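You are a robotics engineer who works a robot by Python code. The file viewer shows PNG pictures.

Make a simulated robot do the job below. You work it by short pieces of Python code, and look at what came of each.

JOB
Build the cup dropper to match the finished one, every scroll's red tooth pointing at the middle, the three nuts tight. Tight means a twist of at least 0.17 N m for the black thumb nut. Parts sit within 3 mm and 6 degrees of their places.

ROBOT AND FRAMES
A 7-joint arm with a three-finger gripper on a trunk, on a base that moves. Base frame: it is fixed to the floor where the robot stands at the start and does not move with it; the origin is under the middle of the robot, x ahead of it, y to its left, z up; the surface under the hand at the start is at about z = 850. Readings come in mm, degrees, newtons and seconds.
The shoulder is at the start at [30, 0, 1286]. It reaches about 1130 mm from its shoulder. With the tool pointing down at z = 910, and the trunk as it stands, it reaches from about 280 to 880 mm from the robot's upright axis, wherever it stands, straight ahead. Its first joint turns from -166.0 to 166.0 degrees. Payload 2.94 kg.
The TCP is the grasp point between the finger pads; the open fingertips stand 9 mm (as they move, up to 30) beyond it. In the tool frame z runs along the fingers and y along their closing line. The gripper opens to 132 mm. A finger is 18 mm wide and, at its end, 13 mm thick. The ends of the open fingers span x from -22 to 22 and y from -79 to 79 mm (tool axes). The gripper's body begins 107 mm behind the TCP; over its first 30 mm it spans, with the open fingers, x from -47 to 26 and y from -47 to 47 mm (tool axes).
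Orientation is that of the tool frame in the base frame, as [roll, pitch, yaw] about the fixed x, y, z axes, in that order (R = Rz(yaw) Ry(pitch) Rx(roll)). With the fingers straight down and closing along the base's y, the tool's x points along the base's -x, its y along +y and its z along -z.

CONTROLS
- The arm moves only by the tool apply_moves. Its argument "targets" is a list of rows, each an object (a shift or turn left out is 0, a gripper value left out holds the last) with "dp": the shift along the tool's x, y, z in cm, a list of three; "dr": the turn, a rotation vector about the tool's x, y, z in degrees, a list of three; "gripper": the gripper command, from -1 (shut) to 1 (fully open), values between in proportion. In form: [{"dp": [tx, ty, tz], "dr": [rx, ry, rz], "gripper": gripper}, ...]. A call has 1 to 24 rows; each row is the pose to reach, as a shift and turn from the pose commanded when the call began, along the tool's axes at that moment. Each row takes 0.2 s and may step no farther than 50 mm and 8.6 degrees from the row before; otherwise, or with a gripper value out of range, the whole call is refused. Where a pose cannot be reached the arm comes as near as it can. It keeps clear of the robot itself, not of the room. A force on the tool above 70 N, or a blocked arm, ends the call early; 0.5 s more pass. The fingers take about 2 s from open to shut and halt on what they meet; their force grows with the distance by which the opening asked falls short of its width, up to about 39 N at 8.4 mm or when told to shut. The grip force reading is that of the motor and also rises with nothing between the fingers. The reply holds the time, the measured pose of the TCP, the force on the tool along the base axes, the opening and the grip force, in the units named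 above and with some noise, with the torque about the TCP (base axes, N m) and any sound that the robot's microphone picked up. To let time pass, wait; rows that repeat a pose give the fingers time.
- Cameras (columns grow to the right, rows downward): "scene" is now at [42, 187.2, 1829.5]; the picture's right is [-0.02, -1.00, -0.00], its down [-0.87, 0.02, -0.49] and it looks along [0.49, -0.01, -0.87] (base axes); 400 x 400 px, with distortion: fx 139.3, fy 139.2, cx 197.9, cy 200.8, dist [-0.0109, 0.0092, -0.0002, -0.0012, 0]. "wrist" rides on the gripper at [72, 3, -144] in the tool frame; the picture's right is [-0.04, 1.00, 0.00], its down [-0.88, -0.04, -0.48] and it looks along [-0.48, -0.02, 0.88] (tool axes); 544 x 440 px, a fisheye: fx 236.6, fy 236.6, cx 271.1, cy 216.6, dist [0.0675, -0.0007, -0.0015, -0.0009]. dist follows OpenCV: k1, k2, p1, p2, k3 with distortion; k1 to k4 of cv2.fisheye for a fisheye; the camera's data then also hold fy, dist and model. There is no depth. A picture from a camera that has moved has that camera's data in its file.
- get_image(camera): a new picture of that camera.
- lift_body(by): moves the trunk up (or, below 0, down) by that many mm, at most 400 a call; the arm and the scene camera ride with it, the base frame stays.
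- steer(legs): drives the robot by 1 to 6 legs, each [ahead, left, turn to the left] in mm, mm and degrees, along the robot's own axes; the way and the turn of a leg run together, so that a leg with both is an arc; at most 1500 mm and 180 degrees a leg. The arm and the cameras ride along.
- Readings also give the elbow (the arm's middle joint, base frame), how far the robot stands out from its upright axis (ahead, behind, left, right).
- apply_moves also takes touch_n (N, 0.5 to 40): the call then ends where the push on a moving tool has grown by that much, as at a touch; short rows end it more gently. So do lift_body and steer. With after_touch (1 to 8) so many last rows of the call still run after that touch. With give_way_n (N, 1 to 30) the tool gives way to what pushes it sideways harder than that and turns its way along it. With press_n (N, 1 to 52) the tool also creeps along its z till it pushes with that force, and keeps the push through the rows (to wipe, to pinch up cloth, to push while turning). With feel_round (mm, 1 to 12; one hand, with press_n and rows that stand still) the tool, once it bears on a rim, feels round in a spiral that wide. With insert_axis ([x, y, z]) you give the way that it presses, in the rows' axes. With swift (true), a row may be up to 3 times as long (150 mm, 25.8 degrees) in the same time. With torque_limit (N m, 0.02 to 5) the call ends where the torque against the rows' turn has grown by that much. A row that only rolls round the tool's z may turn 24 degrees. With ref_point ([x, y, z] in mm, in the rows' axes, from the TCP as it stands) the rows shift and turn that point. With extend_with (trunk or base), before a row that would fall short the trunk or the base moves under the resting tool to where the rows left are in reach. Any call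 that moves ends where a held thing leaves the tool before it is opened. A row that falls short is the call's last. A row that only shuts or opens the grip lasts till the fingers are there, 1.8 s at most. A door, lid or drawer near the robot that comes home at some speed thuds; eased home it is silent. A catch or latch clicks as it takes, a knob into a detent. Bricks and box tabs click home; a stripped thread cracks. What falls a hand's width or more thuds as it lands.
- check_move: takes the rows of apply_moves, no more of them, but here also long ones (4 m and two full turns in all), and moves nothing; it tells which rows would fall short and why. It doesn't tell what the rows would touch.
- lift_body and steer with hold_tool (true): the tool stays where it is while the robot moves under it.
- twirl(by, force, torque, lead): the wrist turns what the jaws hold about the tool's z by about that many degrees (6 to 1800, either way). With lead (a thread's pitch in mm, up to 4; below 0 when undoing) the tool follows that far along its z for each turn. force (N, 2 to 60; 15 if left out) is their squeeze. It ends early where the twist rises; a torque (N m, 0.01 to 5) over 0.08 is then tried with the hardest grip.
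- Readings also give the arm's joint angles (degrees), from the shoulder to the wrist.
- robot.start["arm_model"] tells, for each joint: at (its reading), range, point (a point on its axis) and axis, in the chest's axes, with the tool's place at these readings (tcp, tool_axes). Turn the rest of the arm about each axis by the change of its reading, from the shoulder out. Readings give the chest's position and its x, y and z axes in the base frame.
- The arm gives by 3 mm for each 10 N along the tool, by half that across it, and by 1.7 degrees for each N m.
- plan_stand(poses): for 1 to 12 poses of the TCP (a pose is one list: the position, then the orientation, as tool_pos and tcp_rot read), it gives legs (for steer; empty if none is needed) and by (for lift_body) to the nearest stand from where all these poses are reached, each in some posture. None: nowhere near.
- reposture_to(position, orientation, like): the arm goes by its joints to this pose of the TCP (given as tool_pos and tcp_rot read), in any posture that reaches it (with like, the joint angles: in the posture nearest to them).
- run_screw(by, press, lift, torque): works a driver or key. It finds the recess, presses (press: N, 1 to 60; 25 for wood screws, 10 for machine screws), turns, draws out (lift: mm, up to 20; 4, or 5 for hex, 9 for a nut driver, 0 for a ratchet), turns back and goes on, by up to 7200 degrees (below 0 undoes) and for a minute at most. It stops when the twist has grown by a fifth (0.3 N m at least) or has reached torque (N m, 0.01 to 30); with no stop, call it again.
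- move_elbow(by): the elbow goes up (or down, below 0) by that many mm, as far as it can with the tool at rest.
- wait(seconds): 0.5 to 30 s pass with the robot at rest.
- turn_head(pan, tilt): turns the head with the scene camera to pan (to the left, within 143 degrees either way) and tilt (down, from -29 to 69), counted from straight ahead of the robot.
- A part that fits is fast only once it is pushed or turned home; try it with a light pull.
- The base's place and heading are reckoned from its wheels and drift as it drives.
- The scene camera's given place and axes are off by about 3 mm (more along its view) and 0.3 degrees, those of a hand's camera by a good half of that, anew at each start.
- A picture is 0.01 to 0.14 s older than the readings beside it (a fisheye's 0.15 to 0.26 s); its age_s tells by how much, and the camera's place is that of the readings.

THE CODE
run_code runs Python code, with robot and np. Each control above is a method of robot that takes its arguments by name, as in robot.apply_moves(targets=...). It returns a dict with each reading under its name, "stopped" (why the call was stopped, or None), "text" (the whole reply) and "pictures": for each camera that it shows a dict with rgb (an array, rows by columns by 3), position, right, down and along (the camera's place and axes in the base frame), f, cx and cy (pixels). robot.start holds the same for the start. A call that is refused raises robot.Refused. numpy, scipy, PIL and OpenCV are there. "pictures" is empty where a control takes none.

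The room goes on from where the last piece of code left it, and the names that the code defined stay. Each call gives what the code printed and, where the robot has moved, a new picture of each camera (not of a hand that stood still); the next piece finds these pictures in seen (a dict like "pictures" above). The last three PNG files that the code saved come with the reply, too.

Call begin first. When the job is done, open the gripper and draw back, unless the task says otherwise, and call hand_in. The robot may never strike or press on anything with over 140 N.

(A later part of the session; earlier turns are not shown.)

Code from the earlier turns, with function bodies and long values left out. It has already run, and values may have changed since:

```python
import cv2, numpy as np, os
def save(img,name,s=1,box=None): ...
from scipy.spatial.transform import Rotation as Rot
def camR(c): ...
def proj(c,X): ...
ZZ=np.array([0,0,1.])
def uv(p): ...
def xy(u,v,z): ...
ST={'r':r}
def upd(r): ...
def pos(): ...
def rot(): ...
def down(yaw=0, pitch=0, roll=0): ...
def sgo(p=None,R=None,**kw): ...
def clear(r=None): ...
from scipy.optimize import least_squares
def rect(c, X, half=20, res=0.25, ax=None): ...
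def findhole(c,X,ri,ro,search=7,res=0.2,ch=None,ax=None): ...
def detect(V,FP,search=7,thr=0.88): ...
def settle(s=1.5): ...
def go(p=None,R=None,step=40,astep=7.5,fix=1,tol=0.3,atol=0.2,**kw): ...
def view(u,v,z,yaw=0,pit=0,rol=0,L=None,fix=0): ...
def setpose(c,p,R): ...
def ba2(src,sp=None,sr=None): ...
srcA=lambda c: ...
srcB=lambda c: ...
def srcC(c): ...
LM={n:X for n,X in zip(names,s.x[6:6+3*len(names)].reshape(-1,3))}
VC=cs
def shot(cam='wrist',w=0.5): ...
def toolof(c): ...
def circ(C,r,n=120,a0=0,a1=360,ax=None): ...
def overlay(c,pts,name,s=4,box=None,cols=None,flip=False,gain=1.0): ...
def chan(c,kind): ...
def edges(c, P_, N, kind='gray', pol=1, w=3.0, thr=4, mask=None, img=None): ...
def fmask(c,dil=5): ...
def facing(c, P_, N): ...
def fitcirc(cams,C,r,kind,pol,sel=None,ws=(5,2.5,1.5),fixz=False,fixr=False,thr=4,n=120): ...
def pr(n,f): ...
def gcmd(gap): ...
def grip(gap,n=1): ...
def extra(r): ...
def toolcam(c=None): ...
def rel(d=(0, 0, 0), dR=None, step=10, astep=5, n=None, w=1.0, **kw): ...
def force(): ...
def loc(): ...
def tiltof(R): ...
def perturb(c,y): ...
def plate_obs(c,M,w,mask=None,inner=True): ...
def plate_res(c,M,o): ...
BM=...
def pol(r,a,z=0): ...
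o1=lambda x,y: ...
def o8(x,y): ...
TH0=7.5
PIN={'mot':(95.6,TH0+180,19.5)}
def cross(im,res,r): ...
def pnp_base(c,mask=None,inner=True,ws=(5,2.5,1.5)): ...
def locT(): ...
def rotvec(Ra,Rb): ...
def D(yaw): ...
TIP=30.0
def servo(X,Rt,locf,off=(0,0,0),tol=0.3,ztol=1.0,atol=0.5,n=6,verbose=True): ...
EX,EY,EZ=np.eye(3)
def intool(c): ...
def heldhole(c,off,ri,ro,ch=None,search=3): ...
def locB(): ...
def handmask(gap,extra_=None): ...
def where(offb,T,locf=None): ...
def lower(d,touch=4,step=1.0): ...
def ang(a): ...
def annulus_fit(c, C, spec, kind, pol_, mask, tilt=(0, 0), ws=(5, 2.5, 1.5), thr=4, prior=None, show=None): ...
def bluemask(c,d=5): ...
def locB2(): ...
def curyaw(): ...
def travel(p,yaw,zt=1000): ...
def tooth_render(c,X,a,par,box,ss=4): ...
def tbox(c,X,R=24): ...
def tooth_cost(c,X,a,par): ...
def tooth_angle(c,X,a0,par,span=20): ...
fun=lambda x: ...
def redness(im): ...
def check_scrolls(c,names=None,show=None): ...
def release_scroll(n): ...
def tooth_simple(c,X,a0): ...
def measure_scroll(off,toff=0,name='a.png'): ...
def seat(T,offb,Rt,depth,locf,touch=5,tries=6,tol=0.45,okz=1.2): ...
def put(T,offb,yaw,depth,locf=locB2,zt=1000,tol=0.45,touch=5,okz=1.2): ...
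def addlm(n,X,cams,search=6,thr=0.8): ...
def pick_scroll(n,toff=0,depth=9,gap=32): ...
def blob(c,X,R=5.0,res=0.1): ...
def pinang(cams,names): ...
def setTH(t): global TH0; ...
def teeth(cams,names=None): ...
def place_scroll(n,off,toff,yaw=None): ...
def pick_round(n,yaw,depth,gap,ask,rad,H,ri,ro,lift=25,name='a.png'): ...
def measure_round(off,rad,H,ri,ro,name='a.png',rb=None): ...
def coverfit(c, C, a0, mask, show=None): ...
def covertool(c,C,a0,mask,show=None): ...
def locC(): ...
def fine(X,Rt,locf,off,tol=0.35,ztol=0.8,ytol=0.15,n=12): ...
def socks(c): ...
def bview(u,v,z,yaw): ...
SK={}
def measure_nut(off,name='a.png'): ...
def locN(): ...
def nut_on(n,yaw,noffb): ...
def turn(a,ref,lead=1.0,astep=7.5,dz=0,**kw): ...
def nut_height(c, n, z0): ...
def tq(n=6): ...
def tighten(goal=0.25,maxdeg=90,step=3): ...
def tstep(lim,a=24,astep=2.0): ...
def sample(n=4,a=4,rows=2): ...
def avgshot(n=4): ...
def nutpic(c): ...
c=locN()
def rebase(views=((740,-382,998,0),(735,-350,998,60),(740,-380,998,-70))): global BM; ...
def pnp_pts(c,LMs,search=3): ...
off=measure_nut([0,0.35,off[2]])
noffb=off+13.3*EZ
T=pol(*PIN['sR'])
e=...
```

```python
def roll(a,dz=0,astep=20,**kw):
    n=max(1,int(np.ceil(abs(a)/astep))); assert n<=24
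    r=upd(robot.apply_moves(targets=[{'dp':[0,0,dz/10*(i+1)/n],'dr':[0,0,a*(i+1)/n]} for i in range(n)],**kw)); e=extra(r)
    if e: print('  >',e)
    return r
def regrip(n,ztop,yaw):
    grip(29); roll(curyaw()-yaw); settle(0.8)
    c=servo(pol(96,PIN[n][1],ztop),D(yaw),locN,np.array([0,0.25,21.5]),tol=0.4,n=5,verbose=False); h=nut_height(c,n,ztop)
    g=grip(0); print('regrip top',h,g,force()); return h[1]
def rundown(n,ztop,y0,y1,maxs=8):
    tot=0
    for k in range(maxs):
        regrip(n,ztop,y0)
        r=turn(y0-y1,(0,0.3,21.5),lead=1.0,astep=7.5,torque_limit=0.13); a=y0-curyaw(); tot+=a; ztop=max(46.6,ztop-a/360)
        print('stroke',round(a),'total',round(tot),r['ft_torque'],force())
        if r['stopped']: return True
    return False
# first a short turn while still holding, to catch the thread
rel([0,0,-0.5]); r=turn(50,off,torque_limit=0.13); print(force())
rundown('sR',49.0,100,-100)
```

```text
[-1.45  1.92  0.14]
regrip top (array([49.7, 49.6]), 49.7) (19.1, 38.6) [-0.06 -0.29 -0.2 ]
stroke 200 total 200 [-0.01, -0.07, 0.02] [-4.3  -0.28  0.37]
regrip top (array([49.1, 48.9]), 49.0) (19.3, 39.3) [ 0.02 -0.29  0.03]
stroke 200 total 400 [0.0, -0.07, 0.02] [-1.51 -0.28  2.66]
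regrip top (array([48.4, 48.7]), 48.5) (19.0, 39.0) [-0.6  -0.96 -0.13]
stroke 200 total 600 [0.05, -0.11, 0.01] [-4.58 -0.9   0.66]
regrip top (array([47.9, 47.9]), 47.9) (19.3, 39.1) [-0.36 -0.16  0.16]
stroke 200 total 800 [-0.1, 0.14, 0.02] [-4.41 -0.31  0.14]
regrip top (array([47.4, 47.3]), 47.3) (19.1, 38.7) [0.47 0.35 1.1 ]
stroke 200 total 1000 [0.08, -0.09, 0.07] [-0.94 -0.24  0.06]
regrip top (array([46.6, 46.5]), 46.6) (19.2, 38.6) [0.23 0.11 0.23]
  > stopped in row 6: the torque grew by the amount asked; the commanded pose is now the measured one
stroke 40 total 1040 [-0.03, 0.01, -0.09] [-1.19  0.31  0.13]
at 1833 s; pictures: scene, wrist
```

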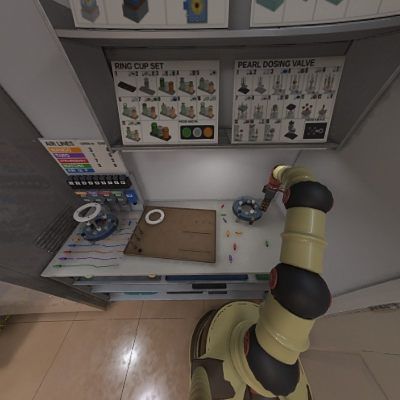

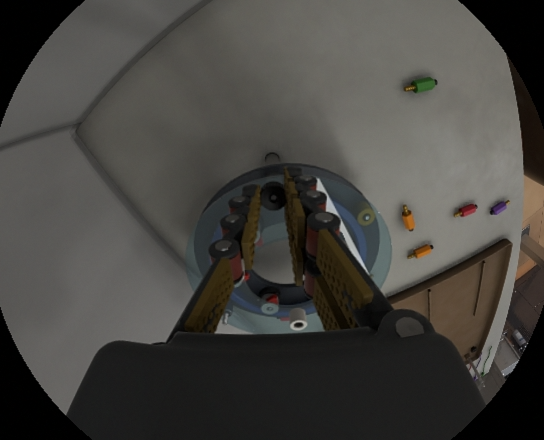

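```python
def tight2(ymin,maxa=150):
    vals=[]; a=0
    while a<maxa and curyaw()-10>ymin:
        F=ST['r']['wrist_force']; R=rot(); d=R.T@np.r_[np.array(F[:2])*0.06,0] if np.hypot(*F[:2])>2.5 else np.zeros(3)
        r=upd(robot.apply_moves(targets=[{'dp':list((d+[0,0,0.028])*(i+1)/40),'dr':[0,0,2.5*(i+1)]} for i in range(4)],torque_limit=0.4)); a+=10
        vals.append(r['ft_torque'][2]); print(a,r['ft_torque'],r['wrist_force'],round(curyaw(),1),r['finger_gap'],extra(r))
        if r['stopped'] or (len(vals)>=3 and np.median(vals[-3:])>=0.235): break
    return vals
v=tight2(-100)
```

```text
10 [-0.01, -0.07, 0.13] [-3.4, 1.0, 1.1] 50.2 19.2 
20 [-0.1, -0.08, 0.13] [-1.6, 0.1, 0.4] 40.5 19.2 
30 [-0.04, 0.0, 0.11] [-0.4, -0.3, 0.6] 30.7 19.2 
40 [-0.02, -0.02, 0.2] [-1.9, 0.6, 0.7] 20.6 19.2 
50 [-0.05, -0.05, 0.22] [-2.6, 0.3, 0.2] 10.4 19.2 
60 [0.01, 0.03, 0.13] [-0.9, -0.4, -0.1] 0.6 19.2 
70 [-0.04, 0.02, 0.21] [-0.5, -1.5, 0.4] -9.4 19.2 
80 [-0.03, 0.21, 0.18] [-4.2, -0.6, 0.5] -19.5 19.2 
90 [-0.09, 0.1, 0.27] [-4.0, -1.2, 2.5] -29.1 19.2 
100 [-0.07, 0.0, 0.18] [-1.4, -0.1, 0.9] -39.4 19.2 
110 [0.06, 0.07, 0.17] [-2.4, 1.8, -0.8] -49.2 19.2 
120 [0.14, 0.02, 0.22] [-2.0, 2.7, -0.2] -59.4 19.2 
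130 [0.04, 0.01, 0.29] [-1.9, 2.4, -0.5] -69.1 19.2 
140 [0.04, 0.0, 0.31] [-2.2, 2.9, 0.6] -79.1 19.2
at 1849 s; pictures: scene, wrist
```

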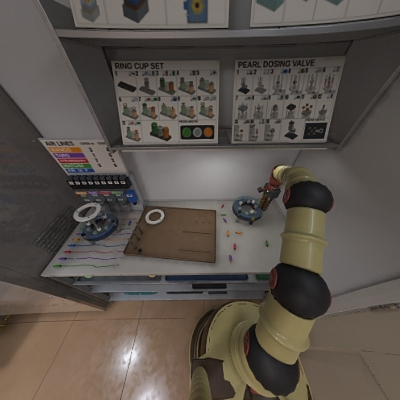

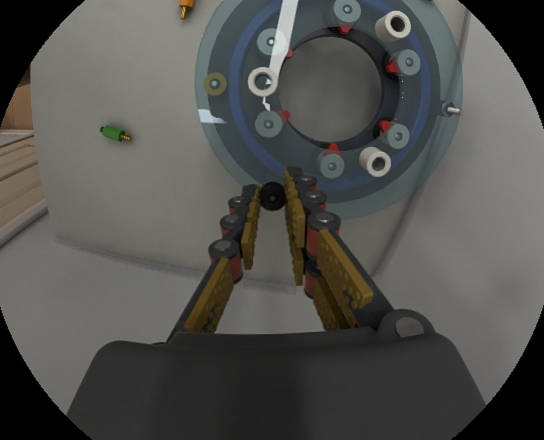

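```python
grip(30); rel([0,0,25],step=5,touch_n=4)
travel(xy(600,-200,1012),0,zt=1012); grip(100)
RV=[]
for a in [(520,250,1030,0),(540,340,1030,0),(500,330,1030,60),(590,300,1030,90)]:
    travel(xy(*a[:3]),a[3],zt=1030); RV.append(locT()); print(RV[-1].get('fit'))
def grid(c,X,half,res,gain=1.4):
    im=np.clip(rect(c,X,half,res)*gain,0,255).astype(np.uint8); u0,v0,_=uv(X); h=im.shape[0]//2
    for u in range(int(u0-half)//20*20+20,int(u0+half),20):
        y=int(h-(u-u0)/res); cv2.line(im,(0,y),(12,y),(255,0,0),1); cv2.putText(im,str(u),(14,y+4),0,0.4,(255,0,0),1)
    for v in range(int(v0-half)//20*20+20,int(v0+half),20):
        x=int(h-(v-v0)/res); cv2.line(im,(x,0),(x,12),(255,0,0),1); cv2.putText(im,str(v),(x-12,24),0,0.4,(255,0,0),1)
    return im
save(np.hstack([grid(RV[i],xy(480,345,869),80,0.27) for i in (1,2)]),'a.png')
save(RV[3]['rgb'],'b.png',2.5,(0,0,544,345))
```

```text
(4, array([-0.35,  0.28,  1.11,  0.03, -0.  , -0.  ]), np.float64(0.1))
(4, array([-1.4 ,  0.7 ,  0.85,  0.02,  0.04,  0.04]), np.float64(0.12))
(3, array([-0.49,  1.24,  0.64,  0.08,  0.04,  0.01]), np.float64(0.09))
(2, array([-0.35,  1.04, -0.23,  0.05,  0.04,  0.06]), np.float64(0.05))
at 1878 s; pictures: scene, wrist, a.png, b.png
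```

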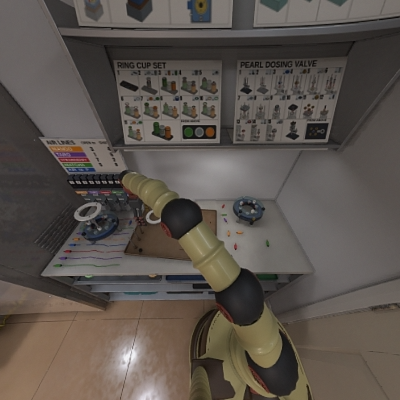

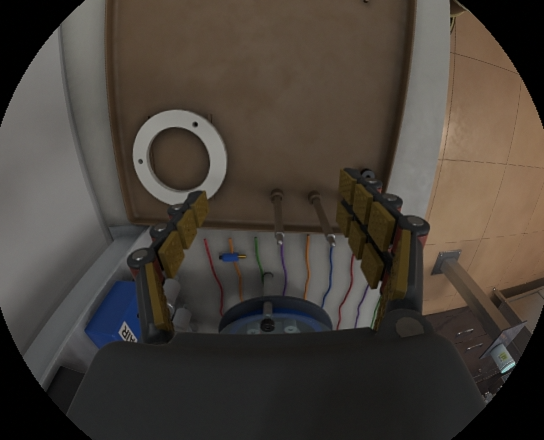

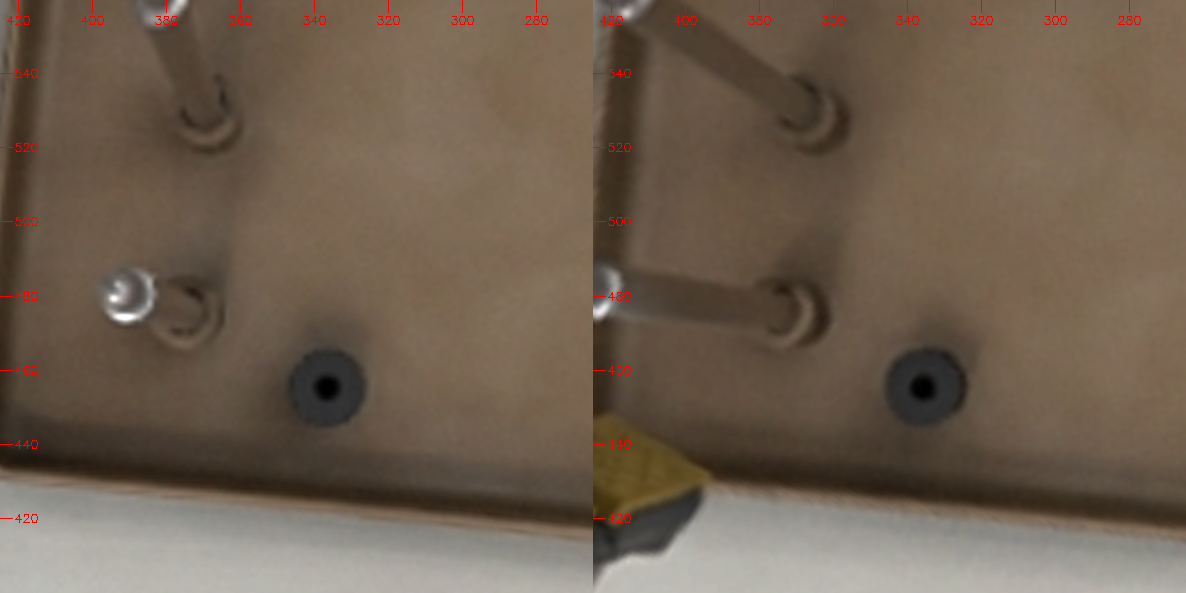

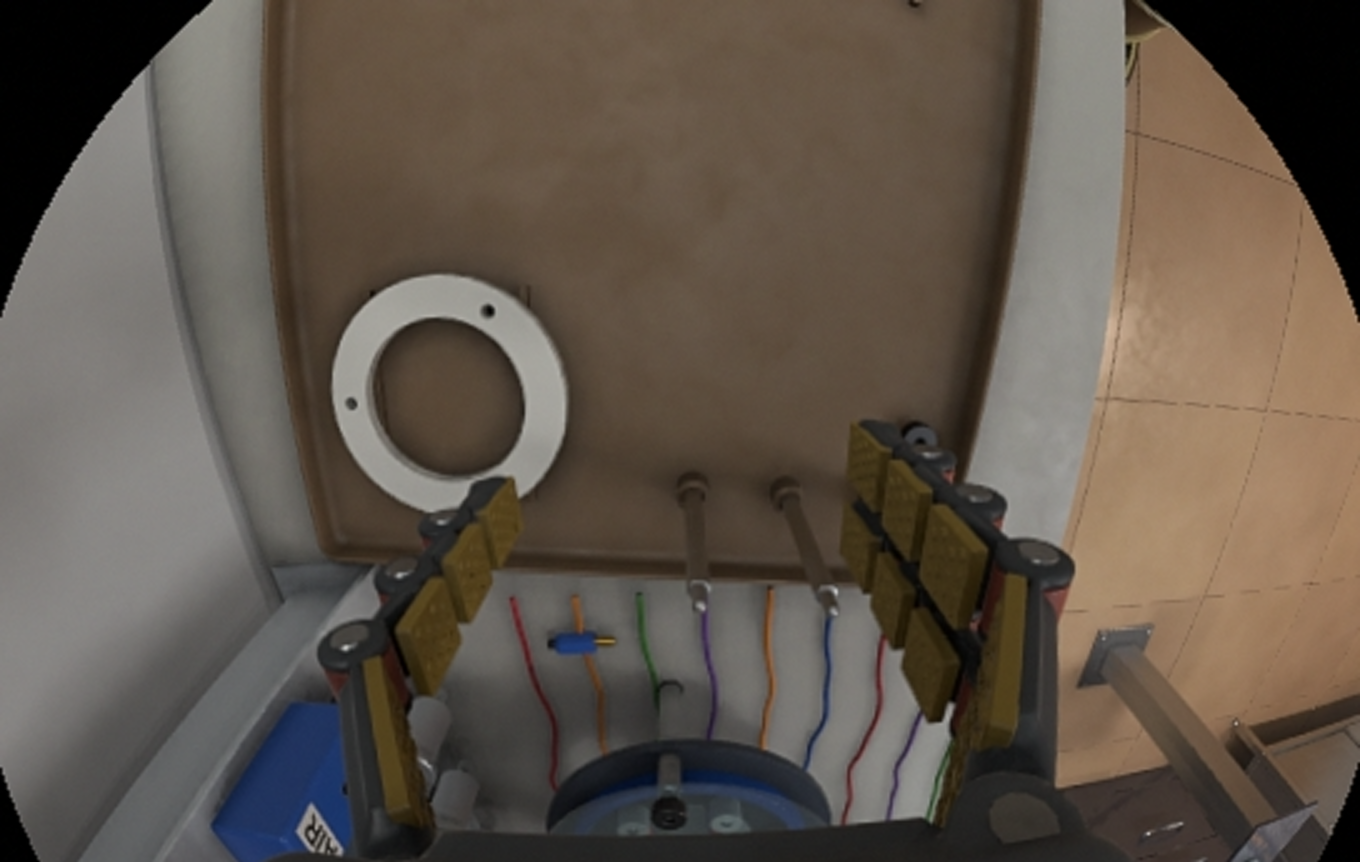

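```python
LM['n3']=addlm('n3',LM['n3'],VC+RV[:3],search=3)
grip(26); travel(LM['n3']+[0,0,160],84,zt=1030)
def pick_here(n,yaw,depth,ask):
    X=LM[n].copy()
    sgo(X+[0,0,TIP+125],D(yaw),fix=0); servo(X+[0,0,TIP+125],D(yaw),locT,tol=1.5,ztol=3,verbose=False)
    if lower(110,step=5,touch=4): raise RuntimeError('touch')
    servo(X+[0,0,TIP+10],D(yaw),locT,tol=0.7,ztol=2,verbose=False)
    if lower(9+depth,step=1.5,touch=3): raise RuntimeError('touch')
    c=servo(X+[0,0,TIP-depth],D(yaw),locT,tol=0.6,verbose=False); p,R=toolof(c); off=R.T@(X-p); print('before',off,c.get('fit'),force())
    print('grip',grip(ask)); del LM[n]
    rel([0,0,25],step=5,touch_n=4); return off
off=pick_here('n3',84,8,14)
off=measure_nut([0,0.35,off[2]]); noffb=off+13.3*EZ
```

```text
n3 [455.22 336.59 866.31] 9 0.44
before [-0.14  0.24 21.41] (2, array([-1.69,  0.2 ,  0.31, -0.03,  0.02,  0.1 ]), np.float64(0.14)) [-0.17  0.47  0.07]
grip (19.8, 22.3)
nut [ 1.16  0.35 21.41] dy 0.11 r 10.54 gap 19.8
at 1907 s; pictures: scene, wrist, a.png
```

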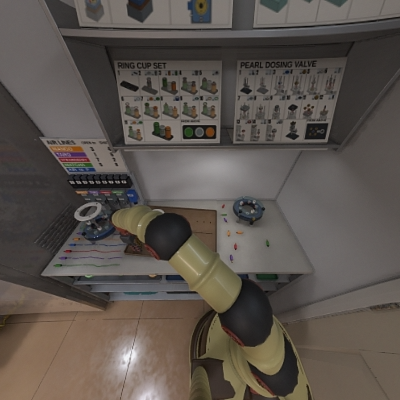

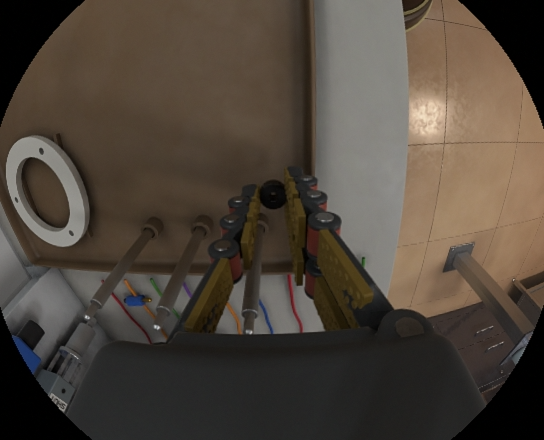

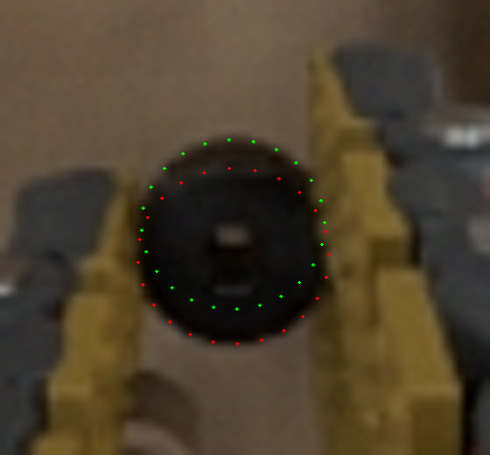

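```python
sgo(xy(470,270,935),D(84),fix=0,step=15)
off=measure_nut([0.7,0.35,22.4]); noffb=off+13.3*EZ
T=pol(*PIN['sB'])
e=nut_on('sB',8,noffb)
for k in range(3):
    if e[2]>-8.5:
        d=xy(-e[0]*0.6,-e[1]*0.6,0); rel(d); lower(min(8,e[2]+11),touch=3,step=0.5); e=where(noffb,T,locN)
```

```text
nut [ 0.73  0.35 22.4 ] dy 0.18 r 10.61 gap 19.8
clear 63 [10.7, 53.1, 8.0, 39.6, 0.1, 79.2, -18.9]
   servo [0.81 1.27 0.4 ] [-0.04 -0.04 -0.06] 172 0.08
   servo [-0.48 -0.83  0.14] [-0.03 -0.08 -0.04] 172 0.08
   servo [-0.3  -0.43 -0.12] [-0.04 -0.04 -0.04] 170 0.1
   servo [-0.16  0.11  0.7 ] [-0.1  -0.08 -0.05] 172 0.1
   part-target [-0.04  0.73 -7.1 ] F [ 1.26 -0.85 -0.02] Tq [-0.03, -0.03, -0.03] gap 19.8 170
  > stopped in row 6: the force on the tool changed by as much as was asked; the commanded pose now lies on the row's line, as far along as the tool got
   part-target [-0.27  0.07 -7.8 ] F [ 3.88  2.49 -0.64] Tq [0.12, -0.1, -0.02] gap 19.8 172
  > stopped in row 4: the force on the tool changed by as much as was asked; the commanded pose now lies on the row's line, as far along as the tool got
   part-target [ -0.12   0.06 -10.64] F [ 0.93  2.13 -0.03] Tq [0.04, -0.04, -0.03] gap 19.8 171
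at 1944 s; pictures: scene, wrist, a.png
```

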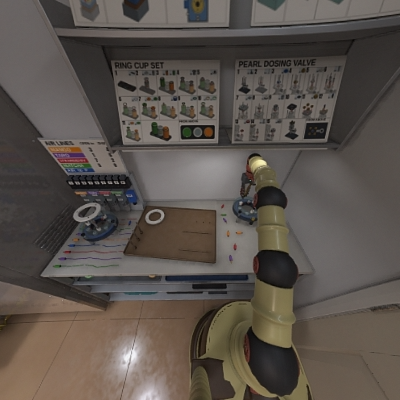

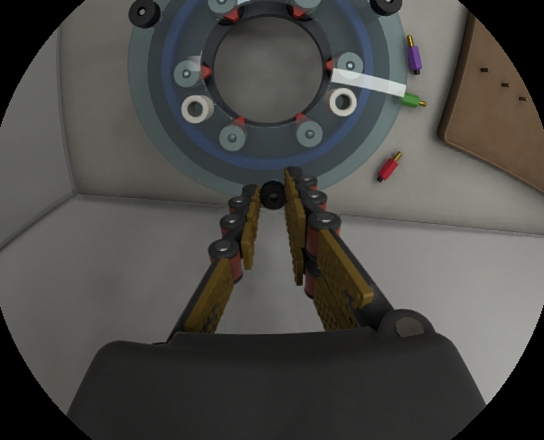

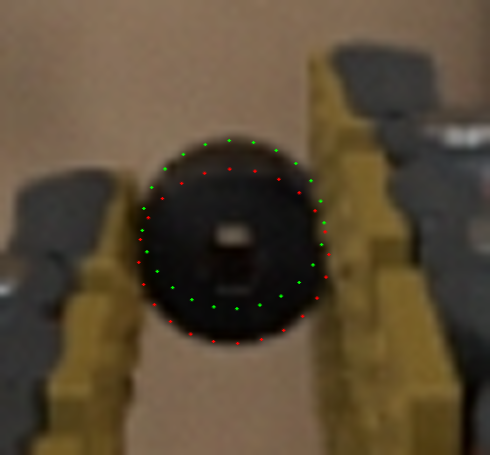

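```python
r=turn(50,off,torque_limit=0.13); print(force())
grip(29); r=turn(curyaw()-80,(0,0,0),lead=0,astep=6,torque_limit=0.15); print(curyaw(),force())
rundown('sB',49.3,80,-80,maxs=9)
```

```text
[2.82 1.18 1.62]
80.1 [-0.19 -0.22 -0.04]
regrip top (array([49.6, 50.2]), 49.9) (19.6, 38.2) [ 0.16 -0.11  0.2 ]
stroke 160 total 160 [0.0, 0.1, 0.01] [-6.52  0.79  2.74]
regrip top (array([49.1, 49.7]), 49.4) (19.2, 38.7) [-1.63 -0.01  0.28]
stroke 160 total 320 [0.05, -0.06, 0.0] [ 0.41  1.2  -0.07]
regrip top (array([48.5, 49.1]), 48.8) (19.6, 38.6) [2.22 0.25 0.  ]
stroke 160 total 480 [0.09, -0.03, 0.03] [-2.89  0.98 -0.08]
regrip top (array([48.6, 48.9]), 48.7) (19.2, 38.9) [-1.58  1.18  0.13]
stroke 160 total 640 [-0.06, 0.12, 0.05] [-7.35  0.19  0.67]
regrip top (array([47.9, 48.1]), 48.0) (19.6, 38.7) [-1.19 -2.01 -0.22]
stroke 161 total 800 [0.04, 0.05, 0.0] [-6.93 -0.7   0.82]
regrip top (array([47.3, 47.8]), 47.5) (19.3, 39.1) [-1.84 -1.45  0.19]
stroke 160 total 961 [0.14, 0.0, 0.05] [ 1.21  1.71 -0.02]
regrip top (array([46.8, 47.1]), 47.0) (19.1, 38.8) [0.69 0.11 0.09]
  > stopped in row 12: the torque grew by the amount asked; the commanded pose is now the measured one
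stroke 77 total 1038 [-0.07, -0.01, -0.06] [ 1.61 -0.94 -0.05]
at 2059 s; pictures: scene, wrist
```

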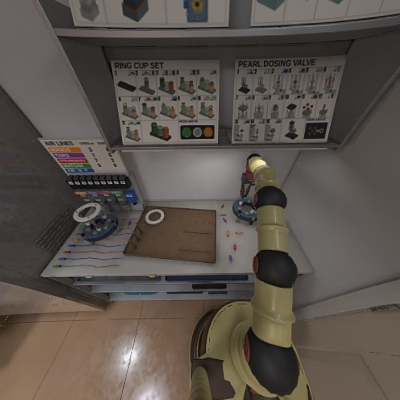

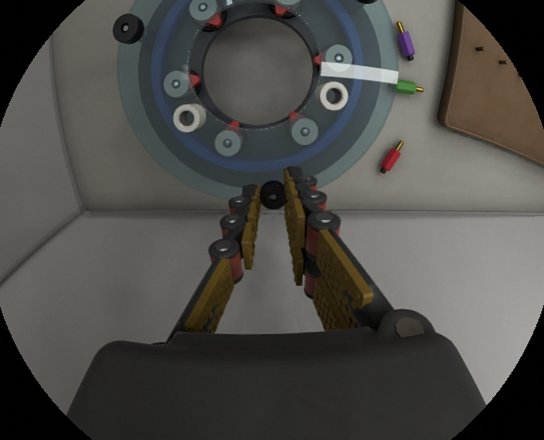

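```python
regrip('sB',46.7,80)
v=tight2(-80,maxa=150)
```

```text
regrip top (array([46.8, 47. ]), 46.9) (18.9, 39.3) [0.42 0.67 1.81]
10 [0.03, -0.06, 0.14] [-0.1, 1.9, 2.0] 70.6 18.9 
20 [0.04, -0.06, 0.15] [0.4, 1.3, 1.9] 60.5 18.9 
30 [0.02, 0.12, 0.15] [-1.7, 0.7, 2.4] 50.3 18.9 
40 [-0.02, -0.02, 0.17] [-0.2, -1.5, 0.7] 40.7 18.9 
50 [-0.07, 0.1, 0.2] [-2.3, -2.0, 0.5] 30.7 18.9 
60 [0.08, -0.06, 0.19] [0.9, -1.9, 2.0] 20.6 18.9 
70 [0.0, -0.05, 0.09] [2.2, 1.5, -0.3] 10.4 18.9 
80 [0.22, 0.07, 0.15] [-0.2, 2.3, 0.2] 0.7 18.9 
90 [0.03, 0.03, 0.22] [-2.3, 3.5, 0.1] -9.1 18.9 
100 [0.02, 0.06, 0.25] [-2.3, 2.0, 1.6] -19.0 18.9 
110 [0.01, 0.13, 0.3] [-2.9, 2.0, 2.3] -28.9 18.9
at 2079 s; pictures: scene, wrist
```

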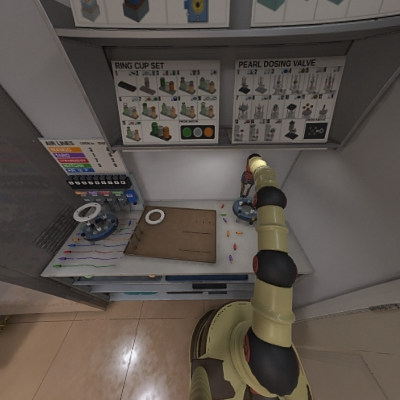

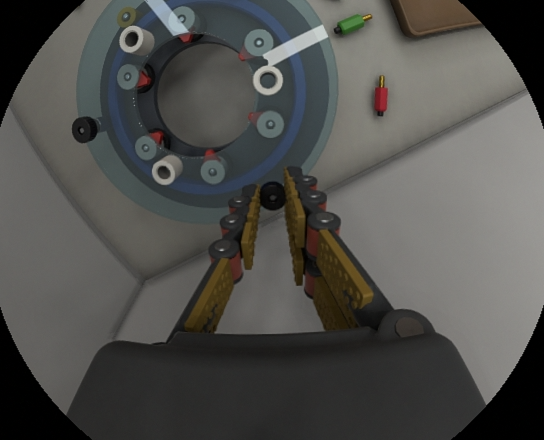

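```python
sample(3,6,3); grip(30); rel([0,0,25],step=5,touch_n=4); sgo(xy(770,-375,1000),D(0),fix=0); grip(110)
CK=rebase(((740,-382,998,0),(735,-350,998,60),(740,-400,998,120),(740,-420,998,-40),(740,-370,998,-100),(785,-375,998,0)))
save(np.clip(rect(CK[0],BM['C']+24*ZZ,115,0.22)*1.3,0,255).astype(np.uint8),'a.png')
```

```text
0.8 [0.05, 0.07, 0.31] [-4.2, 2.9, 2.4] -35.0 
0.8 [0.11, 0.09, 0.25] [-3.3, 3.1, 0.4] -41.4 
0.9 [0.07, 0.03, 0.08] [-3.2, 1.2, 0.9] -47.2 
(192, array([ 0.34,  0.03, -0.59,  0.01, -0.03, -0.  ]), np.float64(0.1)) 61
(212, array([ 0.62,  0.26, -0.58,  0.14, -0.11, -0.  ]), np.float64(0.11)) 63
(163, array([ 0.58, -0.17, -0.57, -0.09,  0.08, -0.  ]), np.float64(0.1)) 64
(209, array([-0.78, -0.1 , -0.2 , -0.02, -0.16, -0.  ]), np.float64(0.1)) 65
(188, array([ 1.27, -0.26, -0.02, -0.01, -0.02,  0.  ]), np.float64(0.08)) 62
(203, array([ 1.43,  0.2 , -0.04,  0.06, -0.04,  0.  ]), np.float64(0.09)) 58
mean shift [ 0.56 -0.15 -0.33]
sL radial [ 0.14  0.07  0.19 -0.12  0.16] tang [-0.1   0.09  0.04  0.16 -0.07]
sR radial [-0.11 -0.04  0.04 -0.03 -0.01] tang [ 0.18 -0.23 -0.28 -0.12  0.29]
sB radial [ 0.02 -0.05  0.13  0.28] tang [0.15 0.1  0.02 0.44]
k0 [ 757.93 -329.81  967.12] 5 0.38
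    k0 56.41 60.67 50.13
k1 [ 680.13 -390.48  967.25] 6 0.47
    k1 57.8 60.18 50.25
k2 [ 771.46 -427.4   967.49] 6 0.35
    k2 56.52 59.19 50.49
at 2122 s; pictures: scene, wrist, a.png
```

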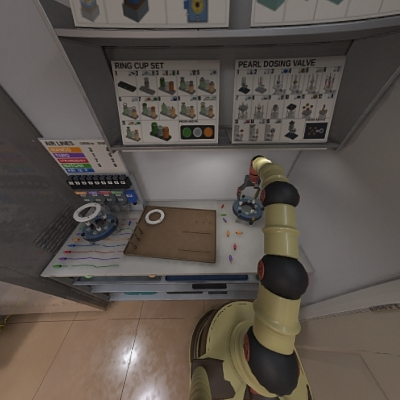

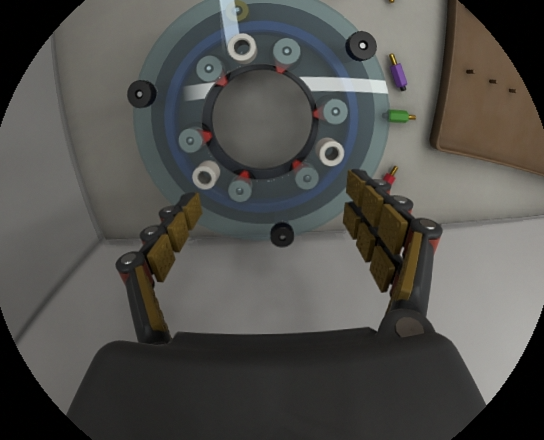

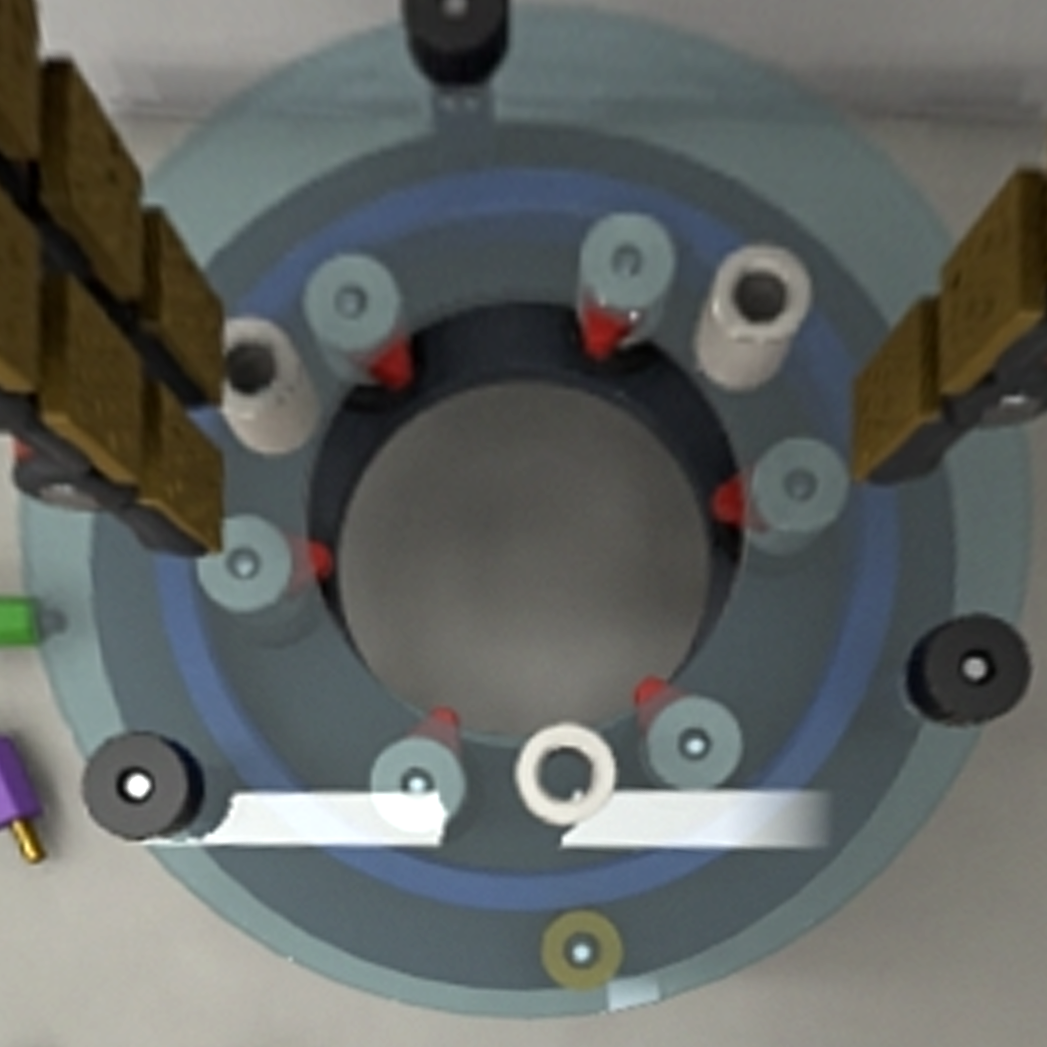

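```python
SK={k:addlm(k,SK[k],CK,search=3,thr=0.85) for k in SK}
grip(29)
for n,yaw in (('sB',20),('sR',-60),('sL',110)):
    travel(pol(96,PIN[n][1],46.7)+[0,0,40],yaw,zt=1005); lower(16,step=2)
    regrip(n,46.7,yaw); print(n); sample(4,3,1)
    grip(29); rel([0,0,25],step=5,touch_n=4)
```

```text
k0 [ 757.93 -329.81  967.12] 5 0.38
k1 [ 680.13 -390.48  967.25] 6 0.47
k2 [ 771.46 -427.4   967.49] 6 0.35
regrip top (array([46. , 46.2]), 46.1) (19.4, 39.1) [ 0.86 -1.11  0.15]
sB
0.5 [0.0, -0.09, 0.2] [2.5, -1.1, 0.2] 17.6 
0.6 [-0.01, -0.08, 0.21] [3.4, 0.0, -0.4] 14.7 
0.5 [0.0, -0.08, 0.22] [2.4, -0.6, 0.1] 11.7 
0.5 [0.0, -0.06, 0.23] [4.5, -0.3, 0.8] 8.6 
regrip top (array([46.3, 46.8]), 46.6) (19.2, 39.2) [0.32 0.2  0.  ]
sR
0.5 [-0.01, -0.05, 0.21] [1.2, -0.2, 0.3] -62.5 
0.7 [0.05, -0.05, 0.22] [3.0, 0.8, -0.5] -65.7 
0.4 [0.01, -0.03, 0.2] [3.1, 1.1, 0.1] -68.5 
0.6 [0.01, -0.02, 0.25] [3.5, 0.6, -0.3] -71.5 
regrip top (array([46.5, 46. ]), 46.3) (19.3, 39.1) [-1.11  1.95 -0.02]
sL
0.6 [0.09, -0.02, 0.18] [-2.6, 1.0, 1.8] 107.6 
0.4 [0.04, 0.06, 0.25] [-4.0, 2.1, 1.2] 104.7 
0.6 [0.08, -0.02, 0.2] [-2.5, 2.0, 1.7] 101.7 
0.4 [0.07, 0.01, 0.24] [-1.9, 1.7, 1.4] 98.9
at 2204 s; pictures: scene, wrist
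```

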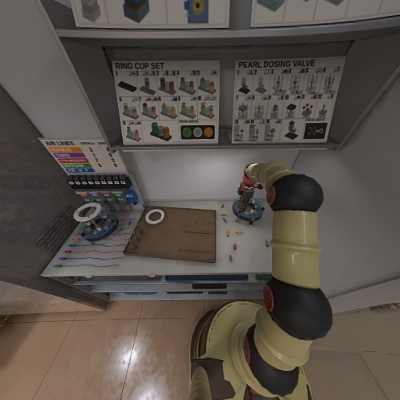

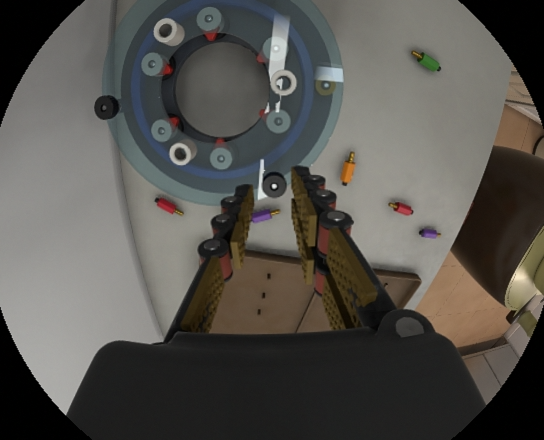

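```python
travel(xy(560,-250,1010),0,zt=1008); grip(100)
r=upd(robot.lift_body(by=-100,hold_tool=True)); print(extra(r),r['chest position'],r['trunk travel left (down, up)'])
settle()
for a in [(470,330,1020,0,0),(520,290,1020,0,0)]:
    sgo(xy(*a[:3]),down(14.5+a[3],a[4]),fix=0); RV.append(locT()); print(RV[-1].get('fit'))
g0=[xy(475.5,373,974),xy(531,367,974),xy(586,361,974)]
def sideview(c,X,hw=12,z0=-135,z1=10,res=0.25):
    d=X-c['position']; d[2]=0; d/=np.linalg.norm(d); t=np.cross(d,ZZ)
    a,b=np.meshgrid(np.arange(-hw,hw+.01,res),np.arange(z1,z0,-res)); Pts=X+a.reshape(-1,1)*t+b.reshape(-1,1)*ZZ
    m=proj(c,Pts).astype(np.float32).reshape(*a.shape,2); return np.clip(cv2.remap(c['rgb'],m[...,0],m[...,1],cv2.INTER_CUBIC)*1.6,0,255).astype(np.uint8)
cams=[RV[0],RV[3],RV[4],VC[4],VC[5]]
save(np.hstack([sideview(c,X,10) for X in g0 for c in cams]),'a.png')
```

```text
[59.4, -206.9, 1013.5] [-76.0, 464.0]
(3, array([-0.33,  1.41,  0.57,  0.06, -0.03,  0.09]), np.float64(0.1))
(3, array([-0.5 ,  1.33,  0.55,  0.07,  0.  ,  0.09]), np.float64(0.09))
at 2224 s; pictures: scene, wrist, a.png
```

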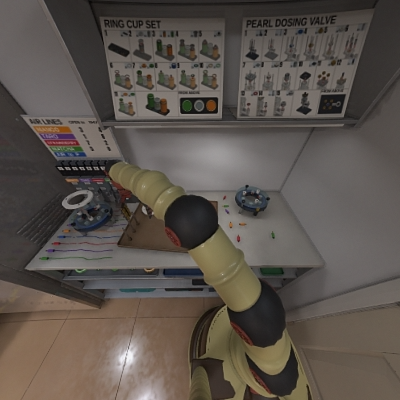

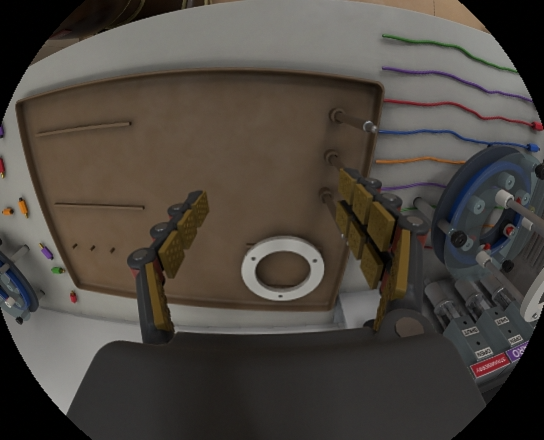

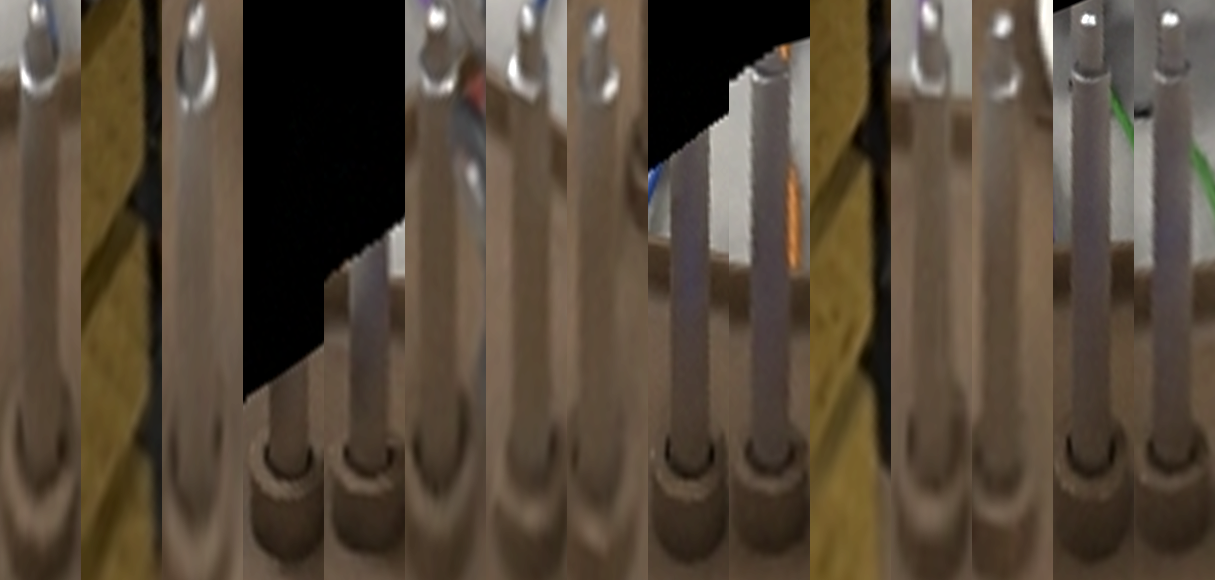

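```python
ROD=[xy(476.2,374.7,853.5),xy(531,369.5,853.5),xy(585.6,363.5,853.5)]
def around_rod(X,yaw=-6):
    grip(26); G_=X+[0,0,55]
    travel(G_+[0,0,118],yaw,zt=1026)
    servo(G_+[0,0,116],D(yaw),locT,tol=1.2,ztol=3,verbose=False)
    if lower(110,step=5,touch=3): raise RuntimeError('touch')
    c=servo(G_,D(yaw),locT,tol=0.5,verbose=False); p,R=toolof(c); print(R.T@(X-p),c.get('fit'),force())
    overlay(c,[circ(X+16.5*ZZ,9,24)[0],circ(X+16.5*ZZ,5,16)[0],circ(X+60*ZZ,5,16)[0],circ(X+100*ZZ,5,16)[0]],'a.png',6,(225,155,320,335),gain=1.5)
    return c
c=around_rod(ROD[0])
```

```text
no pts
no pts
[-0.15 -0.35 55.03] None [ 0.34 -0.03  0.08]
at 2244 s; pictures: scene, wrist, a.png
```

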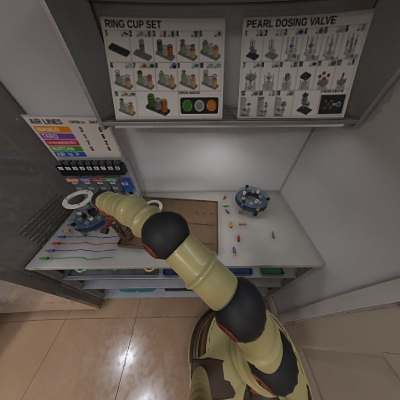

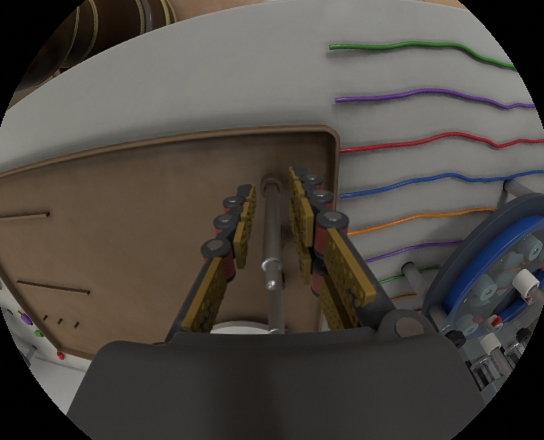

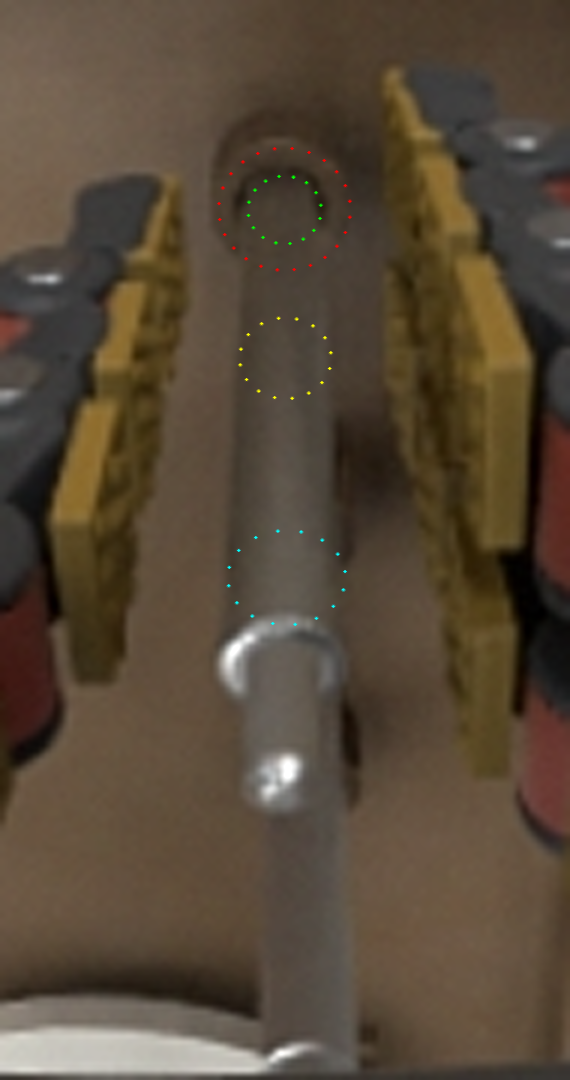

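```python
def rod_overlay(ob,name='a.png'):
    c=shot(); ct=intool(c)
    overlay(ct,[circ(ob,5,20,ax=(EX,EY))[0],circ(ob-113*EZ,5,20,ax=(EX,EY))[0],circ(ob-126*EZ,3,12,ax=(EX,EY))[0]],name,7,(240,160,310,305),gain=1.5); return c
rel(rot()@np.array([0.1,-0.9,0]))
print(grip(2),force()); r=rel([0,0,32],step=2,touch_n=6); print(force(),ST['r']['finger_gap'])
rob=np.array([0,0.7,55.0]); c=rod_overlay(rob)
```

```text
(6.9, 39.1) [-0.08 -1.61 -0.06]
[-0.08  0.04 -0.82] 6.9
at 2253 s; pictures: scene, wrist, a.png
```

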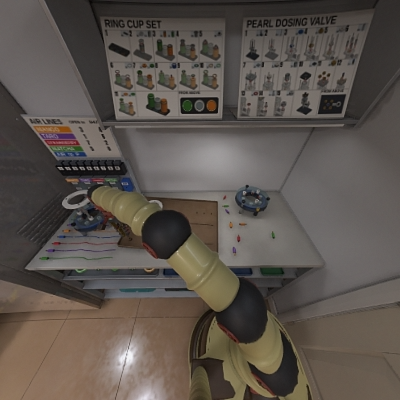

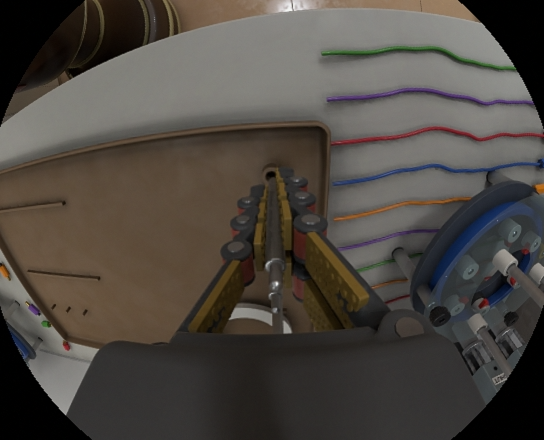

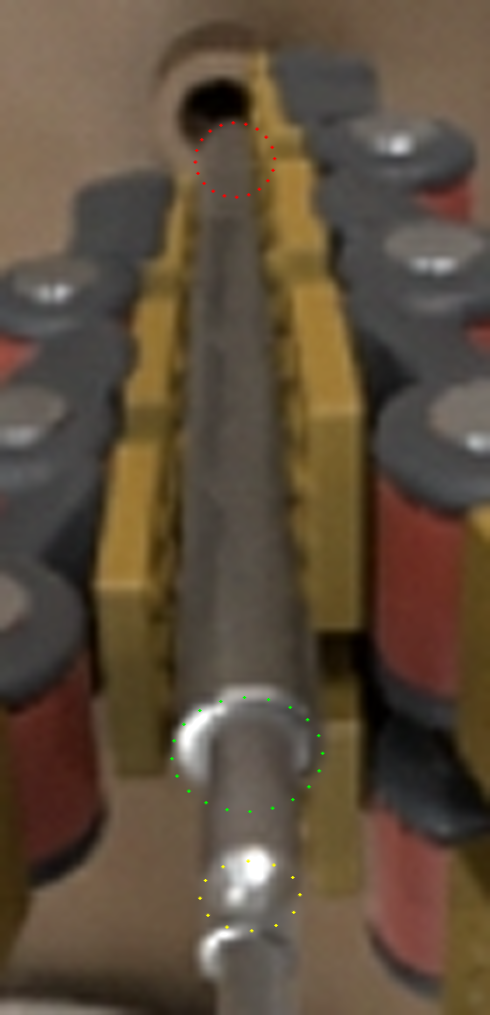

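```python
def locK():
    c=shot(); g=ST['r']['finger_gap']; m=handmask(max(g,17)); m[160:335,250:297]=True
    return pnp_base(c,m,ws=(3.5,2,1.5))
def rod_to(k,rob):
    T=SK[k].copy(); T[2]=967.3; u,v,_=uv(T); z=967.3+55+8
    p=uv(pos()); sgo(xy(p[0],290,p[2]),rot(),fix=0,step=15); sgo(xy(540,200,z),D(0),fix=0,step=25)
    sgo(xy(590,v,z),D(0),fix=0,step=30); print('clear',clear(),ST['r']['chest position'][2])
    for uu in np.linspace(590,u,4)[1:]:
        sgo(xy(uu,v,z),D(0),fix=0,step=15,touch_n=6); print('clear',clear())
        if ST['r'].get('stopped') or clear()<52: raise RuntimeError('shelf')
    Rt=D(0)
    servo(T+[0,0,6],Rt,locK,rob,tol=1.0,ztol=1.5,verbose=False)
    lower(3,step=1); c=servo(T+[0,0,1.5],Rt,locK,rob,tol=0.35,n=8)
    print('other sockets',[(kk,uv(findhole(c,SK[kk],5.2,8,3)[0]-SK[kk])) for kk in SK if kk!=k and findhole(c,SK[kk],5.2,8,3)[1]>0.88])
    lower(22,touch=5)
    return seat(T,rob,Rt,17.7,locK,touch=6,tries=4)
e=rod_to('k2',rob)
```

```text
clear 103 1013.3
clear 72
clear 62
clear 68
   servo [-0.21  0.06 -3.97] [-0.33  0.33 -0.25] 176 0.1
   servo [-0.36  0.35  0.38] [ 0.3  -0.19 -0.27] 177 0.1
   servo [0.06 0.19 0.35] [ 0.3  -0.2  -0.27] 173 0.1
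other sockets [('k0', array([-0.18, -0.09,  0.  ])), ('k1', array([-0.17, -0.11,  0.  ]))]
  > stopped in row 19: the force on the tool changed by as much as was asked; the commanded pose now lies on the row's line, as far along as the tool got
   part-target [ 0.21 -0.57  1.23] F [-0.61 -3.46 -0.69] Tq [-0.15, 0.0, 0.01] gap 6.9 172
  > heard: snap | stopped in row 5: the force on the tool changed by as much as was asked; the commanded pose now lies on the row's line, as far along as the tool got
   part-target [ 0.11 -0.87  0.36] F [ 2.14 -3.35 -0.83] Tq [0.02, -0.03, -0.01] gap 6.9 172
at 2294 s; pictures: scene, wrist
```

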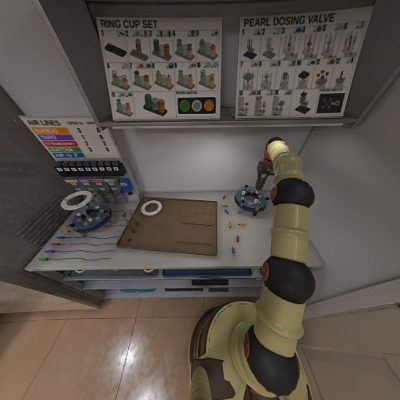

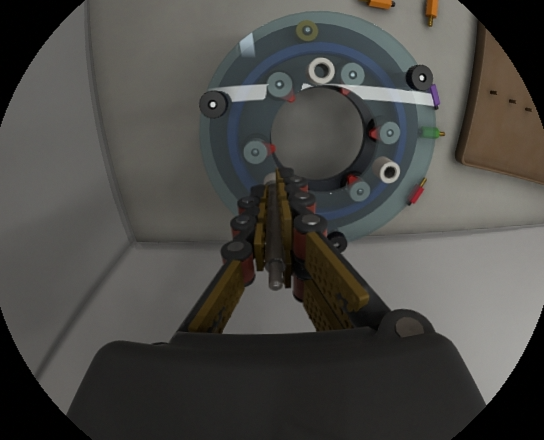

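```python
T=SK['k2'].copy(); T[2]=967.3-17.7
rel(np.r_[force()[:2]*0.13,0]); where(rob,T,locK)
lower(4,touch=10,step=0.5); where(rob,T,locK)
for k in range(5):
    rel([0,0,0.6],n=2); e=where(rob,T,locK)
    if force()[2]<-3.0 or e[2]>2.5: break
c=rod_overlay(rob)
```

```text
part-target [ 0.1  -0.84  0.33] F [-1.48 -3.07  0.22] Tq [-0.03, -0.01, -0.02] gap 6.9 172
   part-target [ 0.17 -0.89  0.29] F [-2.73 -1.02  5.02] Tq [-0.03, 0.09, -0.02] gap 6.9 172
   part-target [ 0.2  -0.83  0.33] F [-2.58 -3.05  5.43] Tq [-0.05, 0.04, 0.01] gap 6.9 171
   part-target [ 0.18 -0.87  0.28] F [-2.49 -1.35  5.2 ] Tq [-0.04, 0.06, -0.01] gap 6.9 172
   part-target [ 0.21 -0.89  0.27] F [-2.49 -0.77  4.87] Tq [0.0, 0.03, 0.0] gap 6.9 171
   part-target [ 0.38 -0.82  0.32] F [ 0.99 -3.56  3.14] Tq [-0.03, -0.01, -0.01] gap 6.9 172
   part-target [ 0.34 -0.8   0.34] F [ 1.48 -3.09  1.84] Tq [-0.03, -0.02, 0.01] gap 6.9 173
at 2310 s; pictures: scene, wrist, a.png
```

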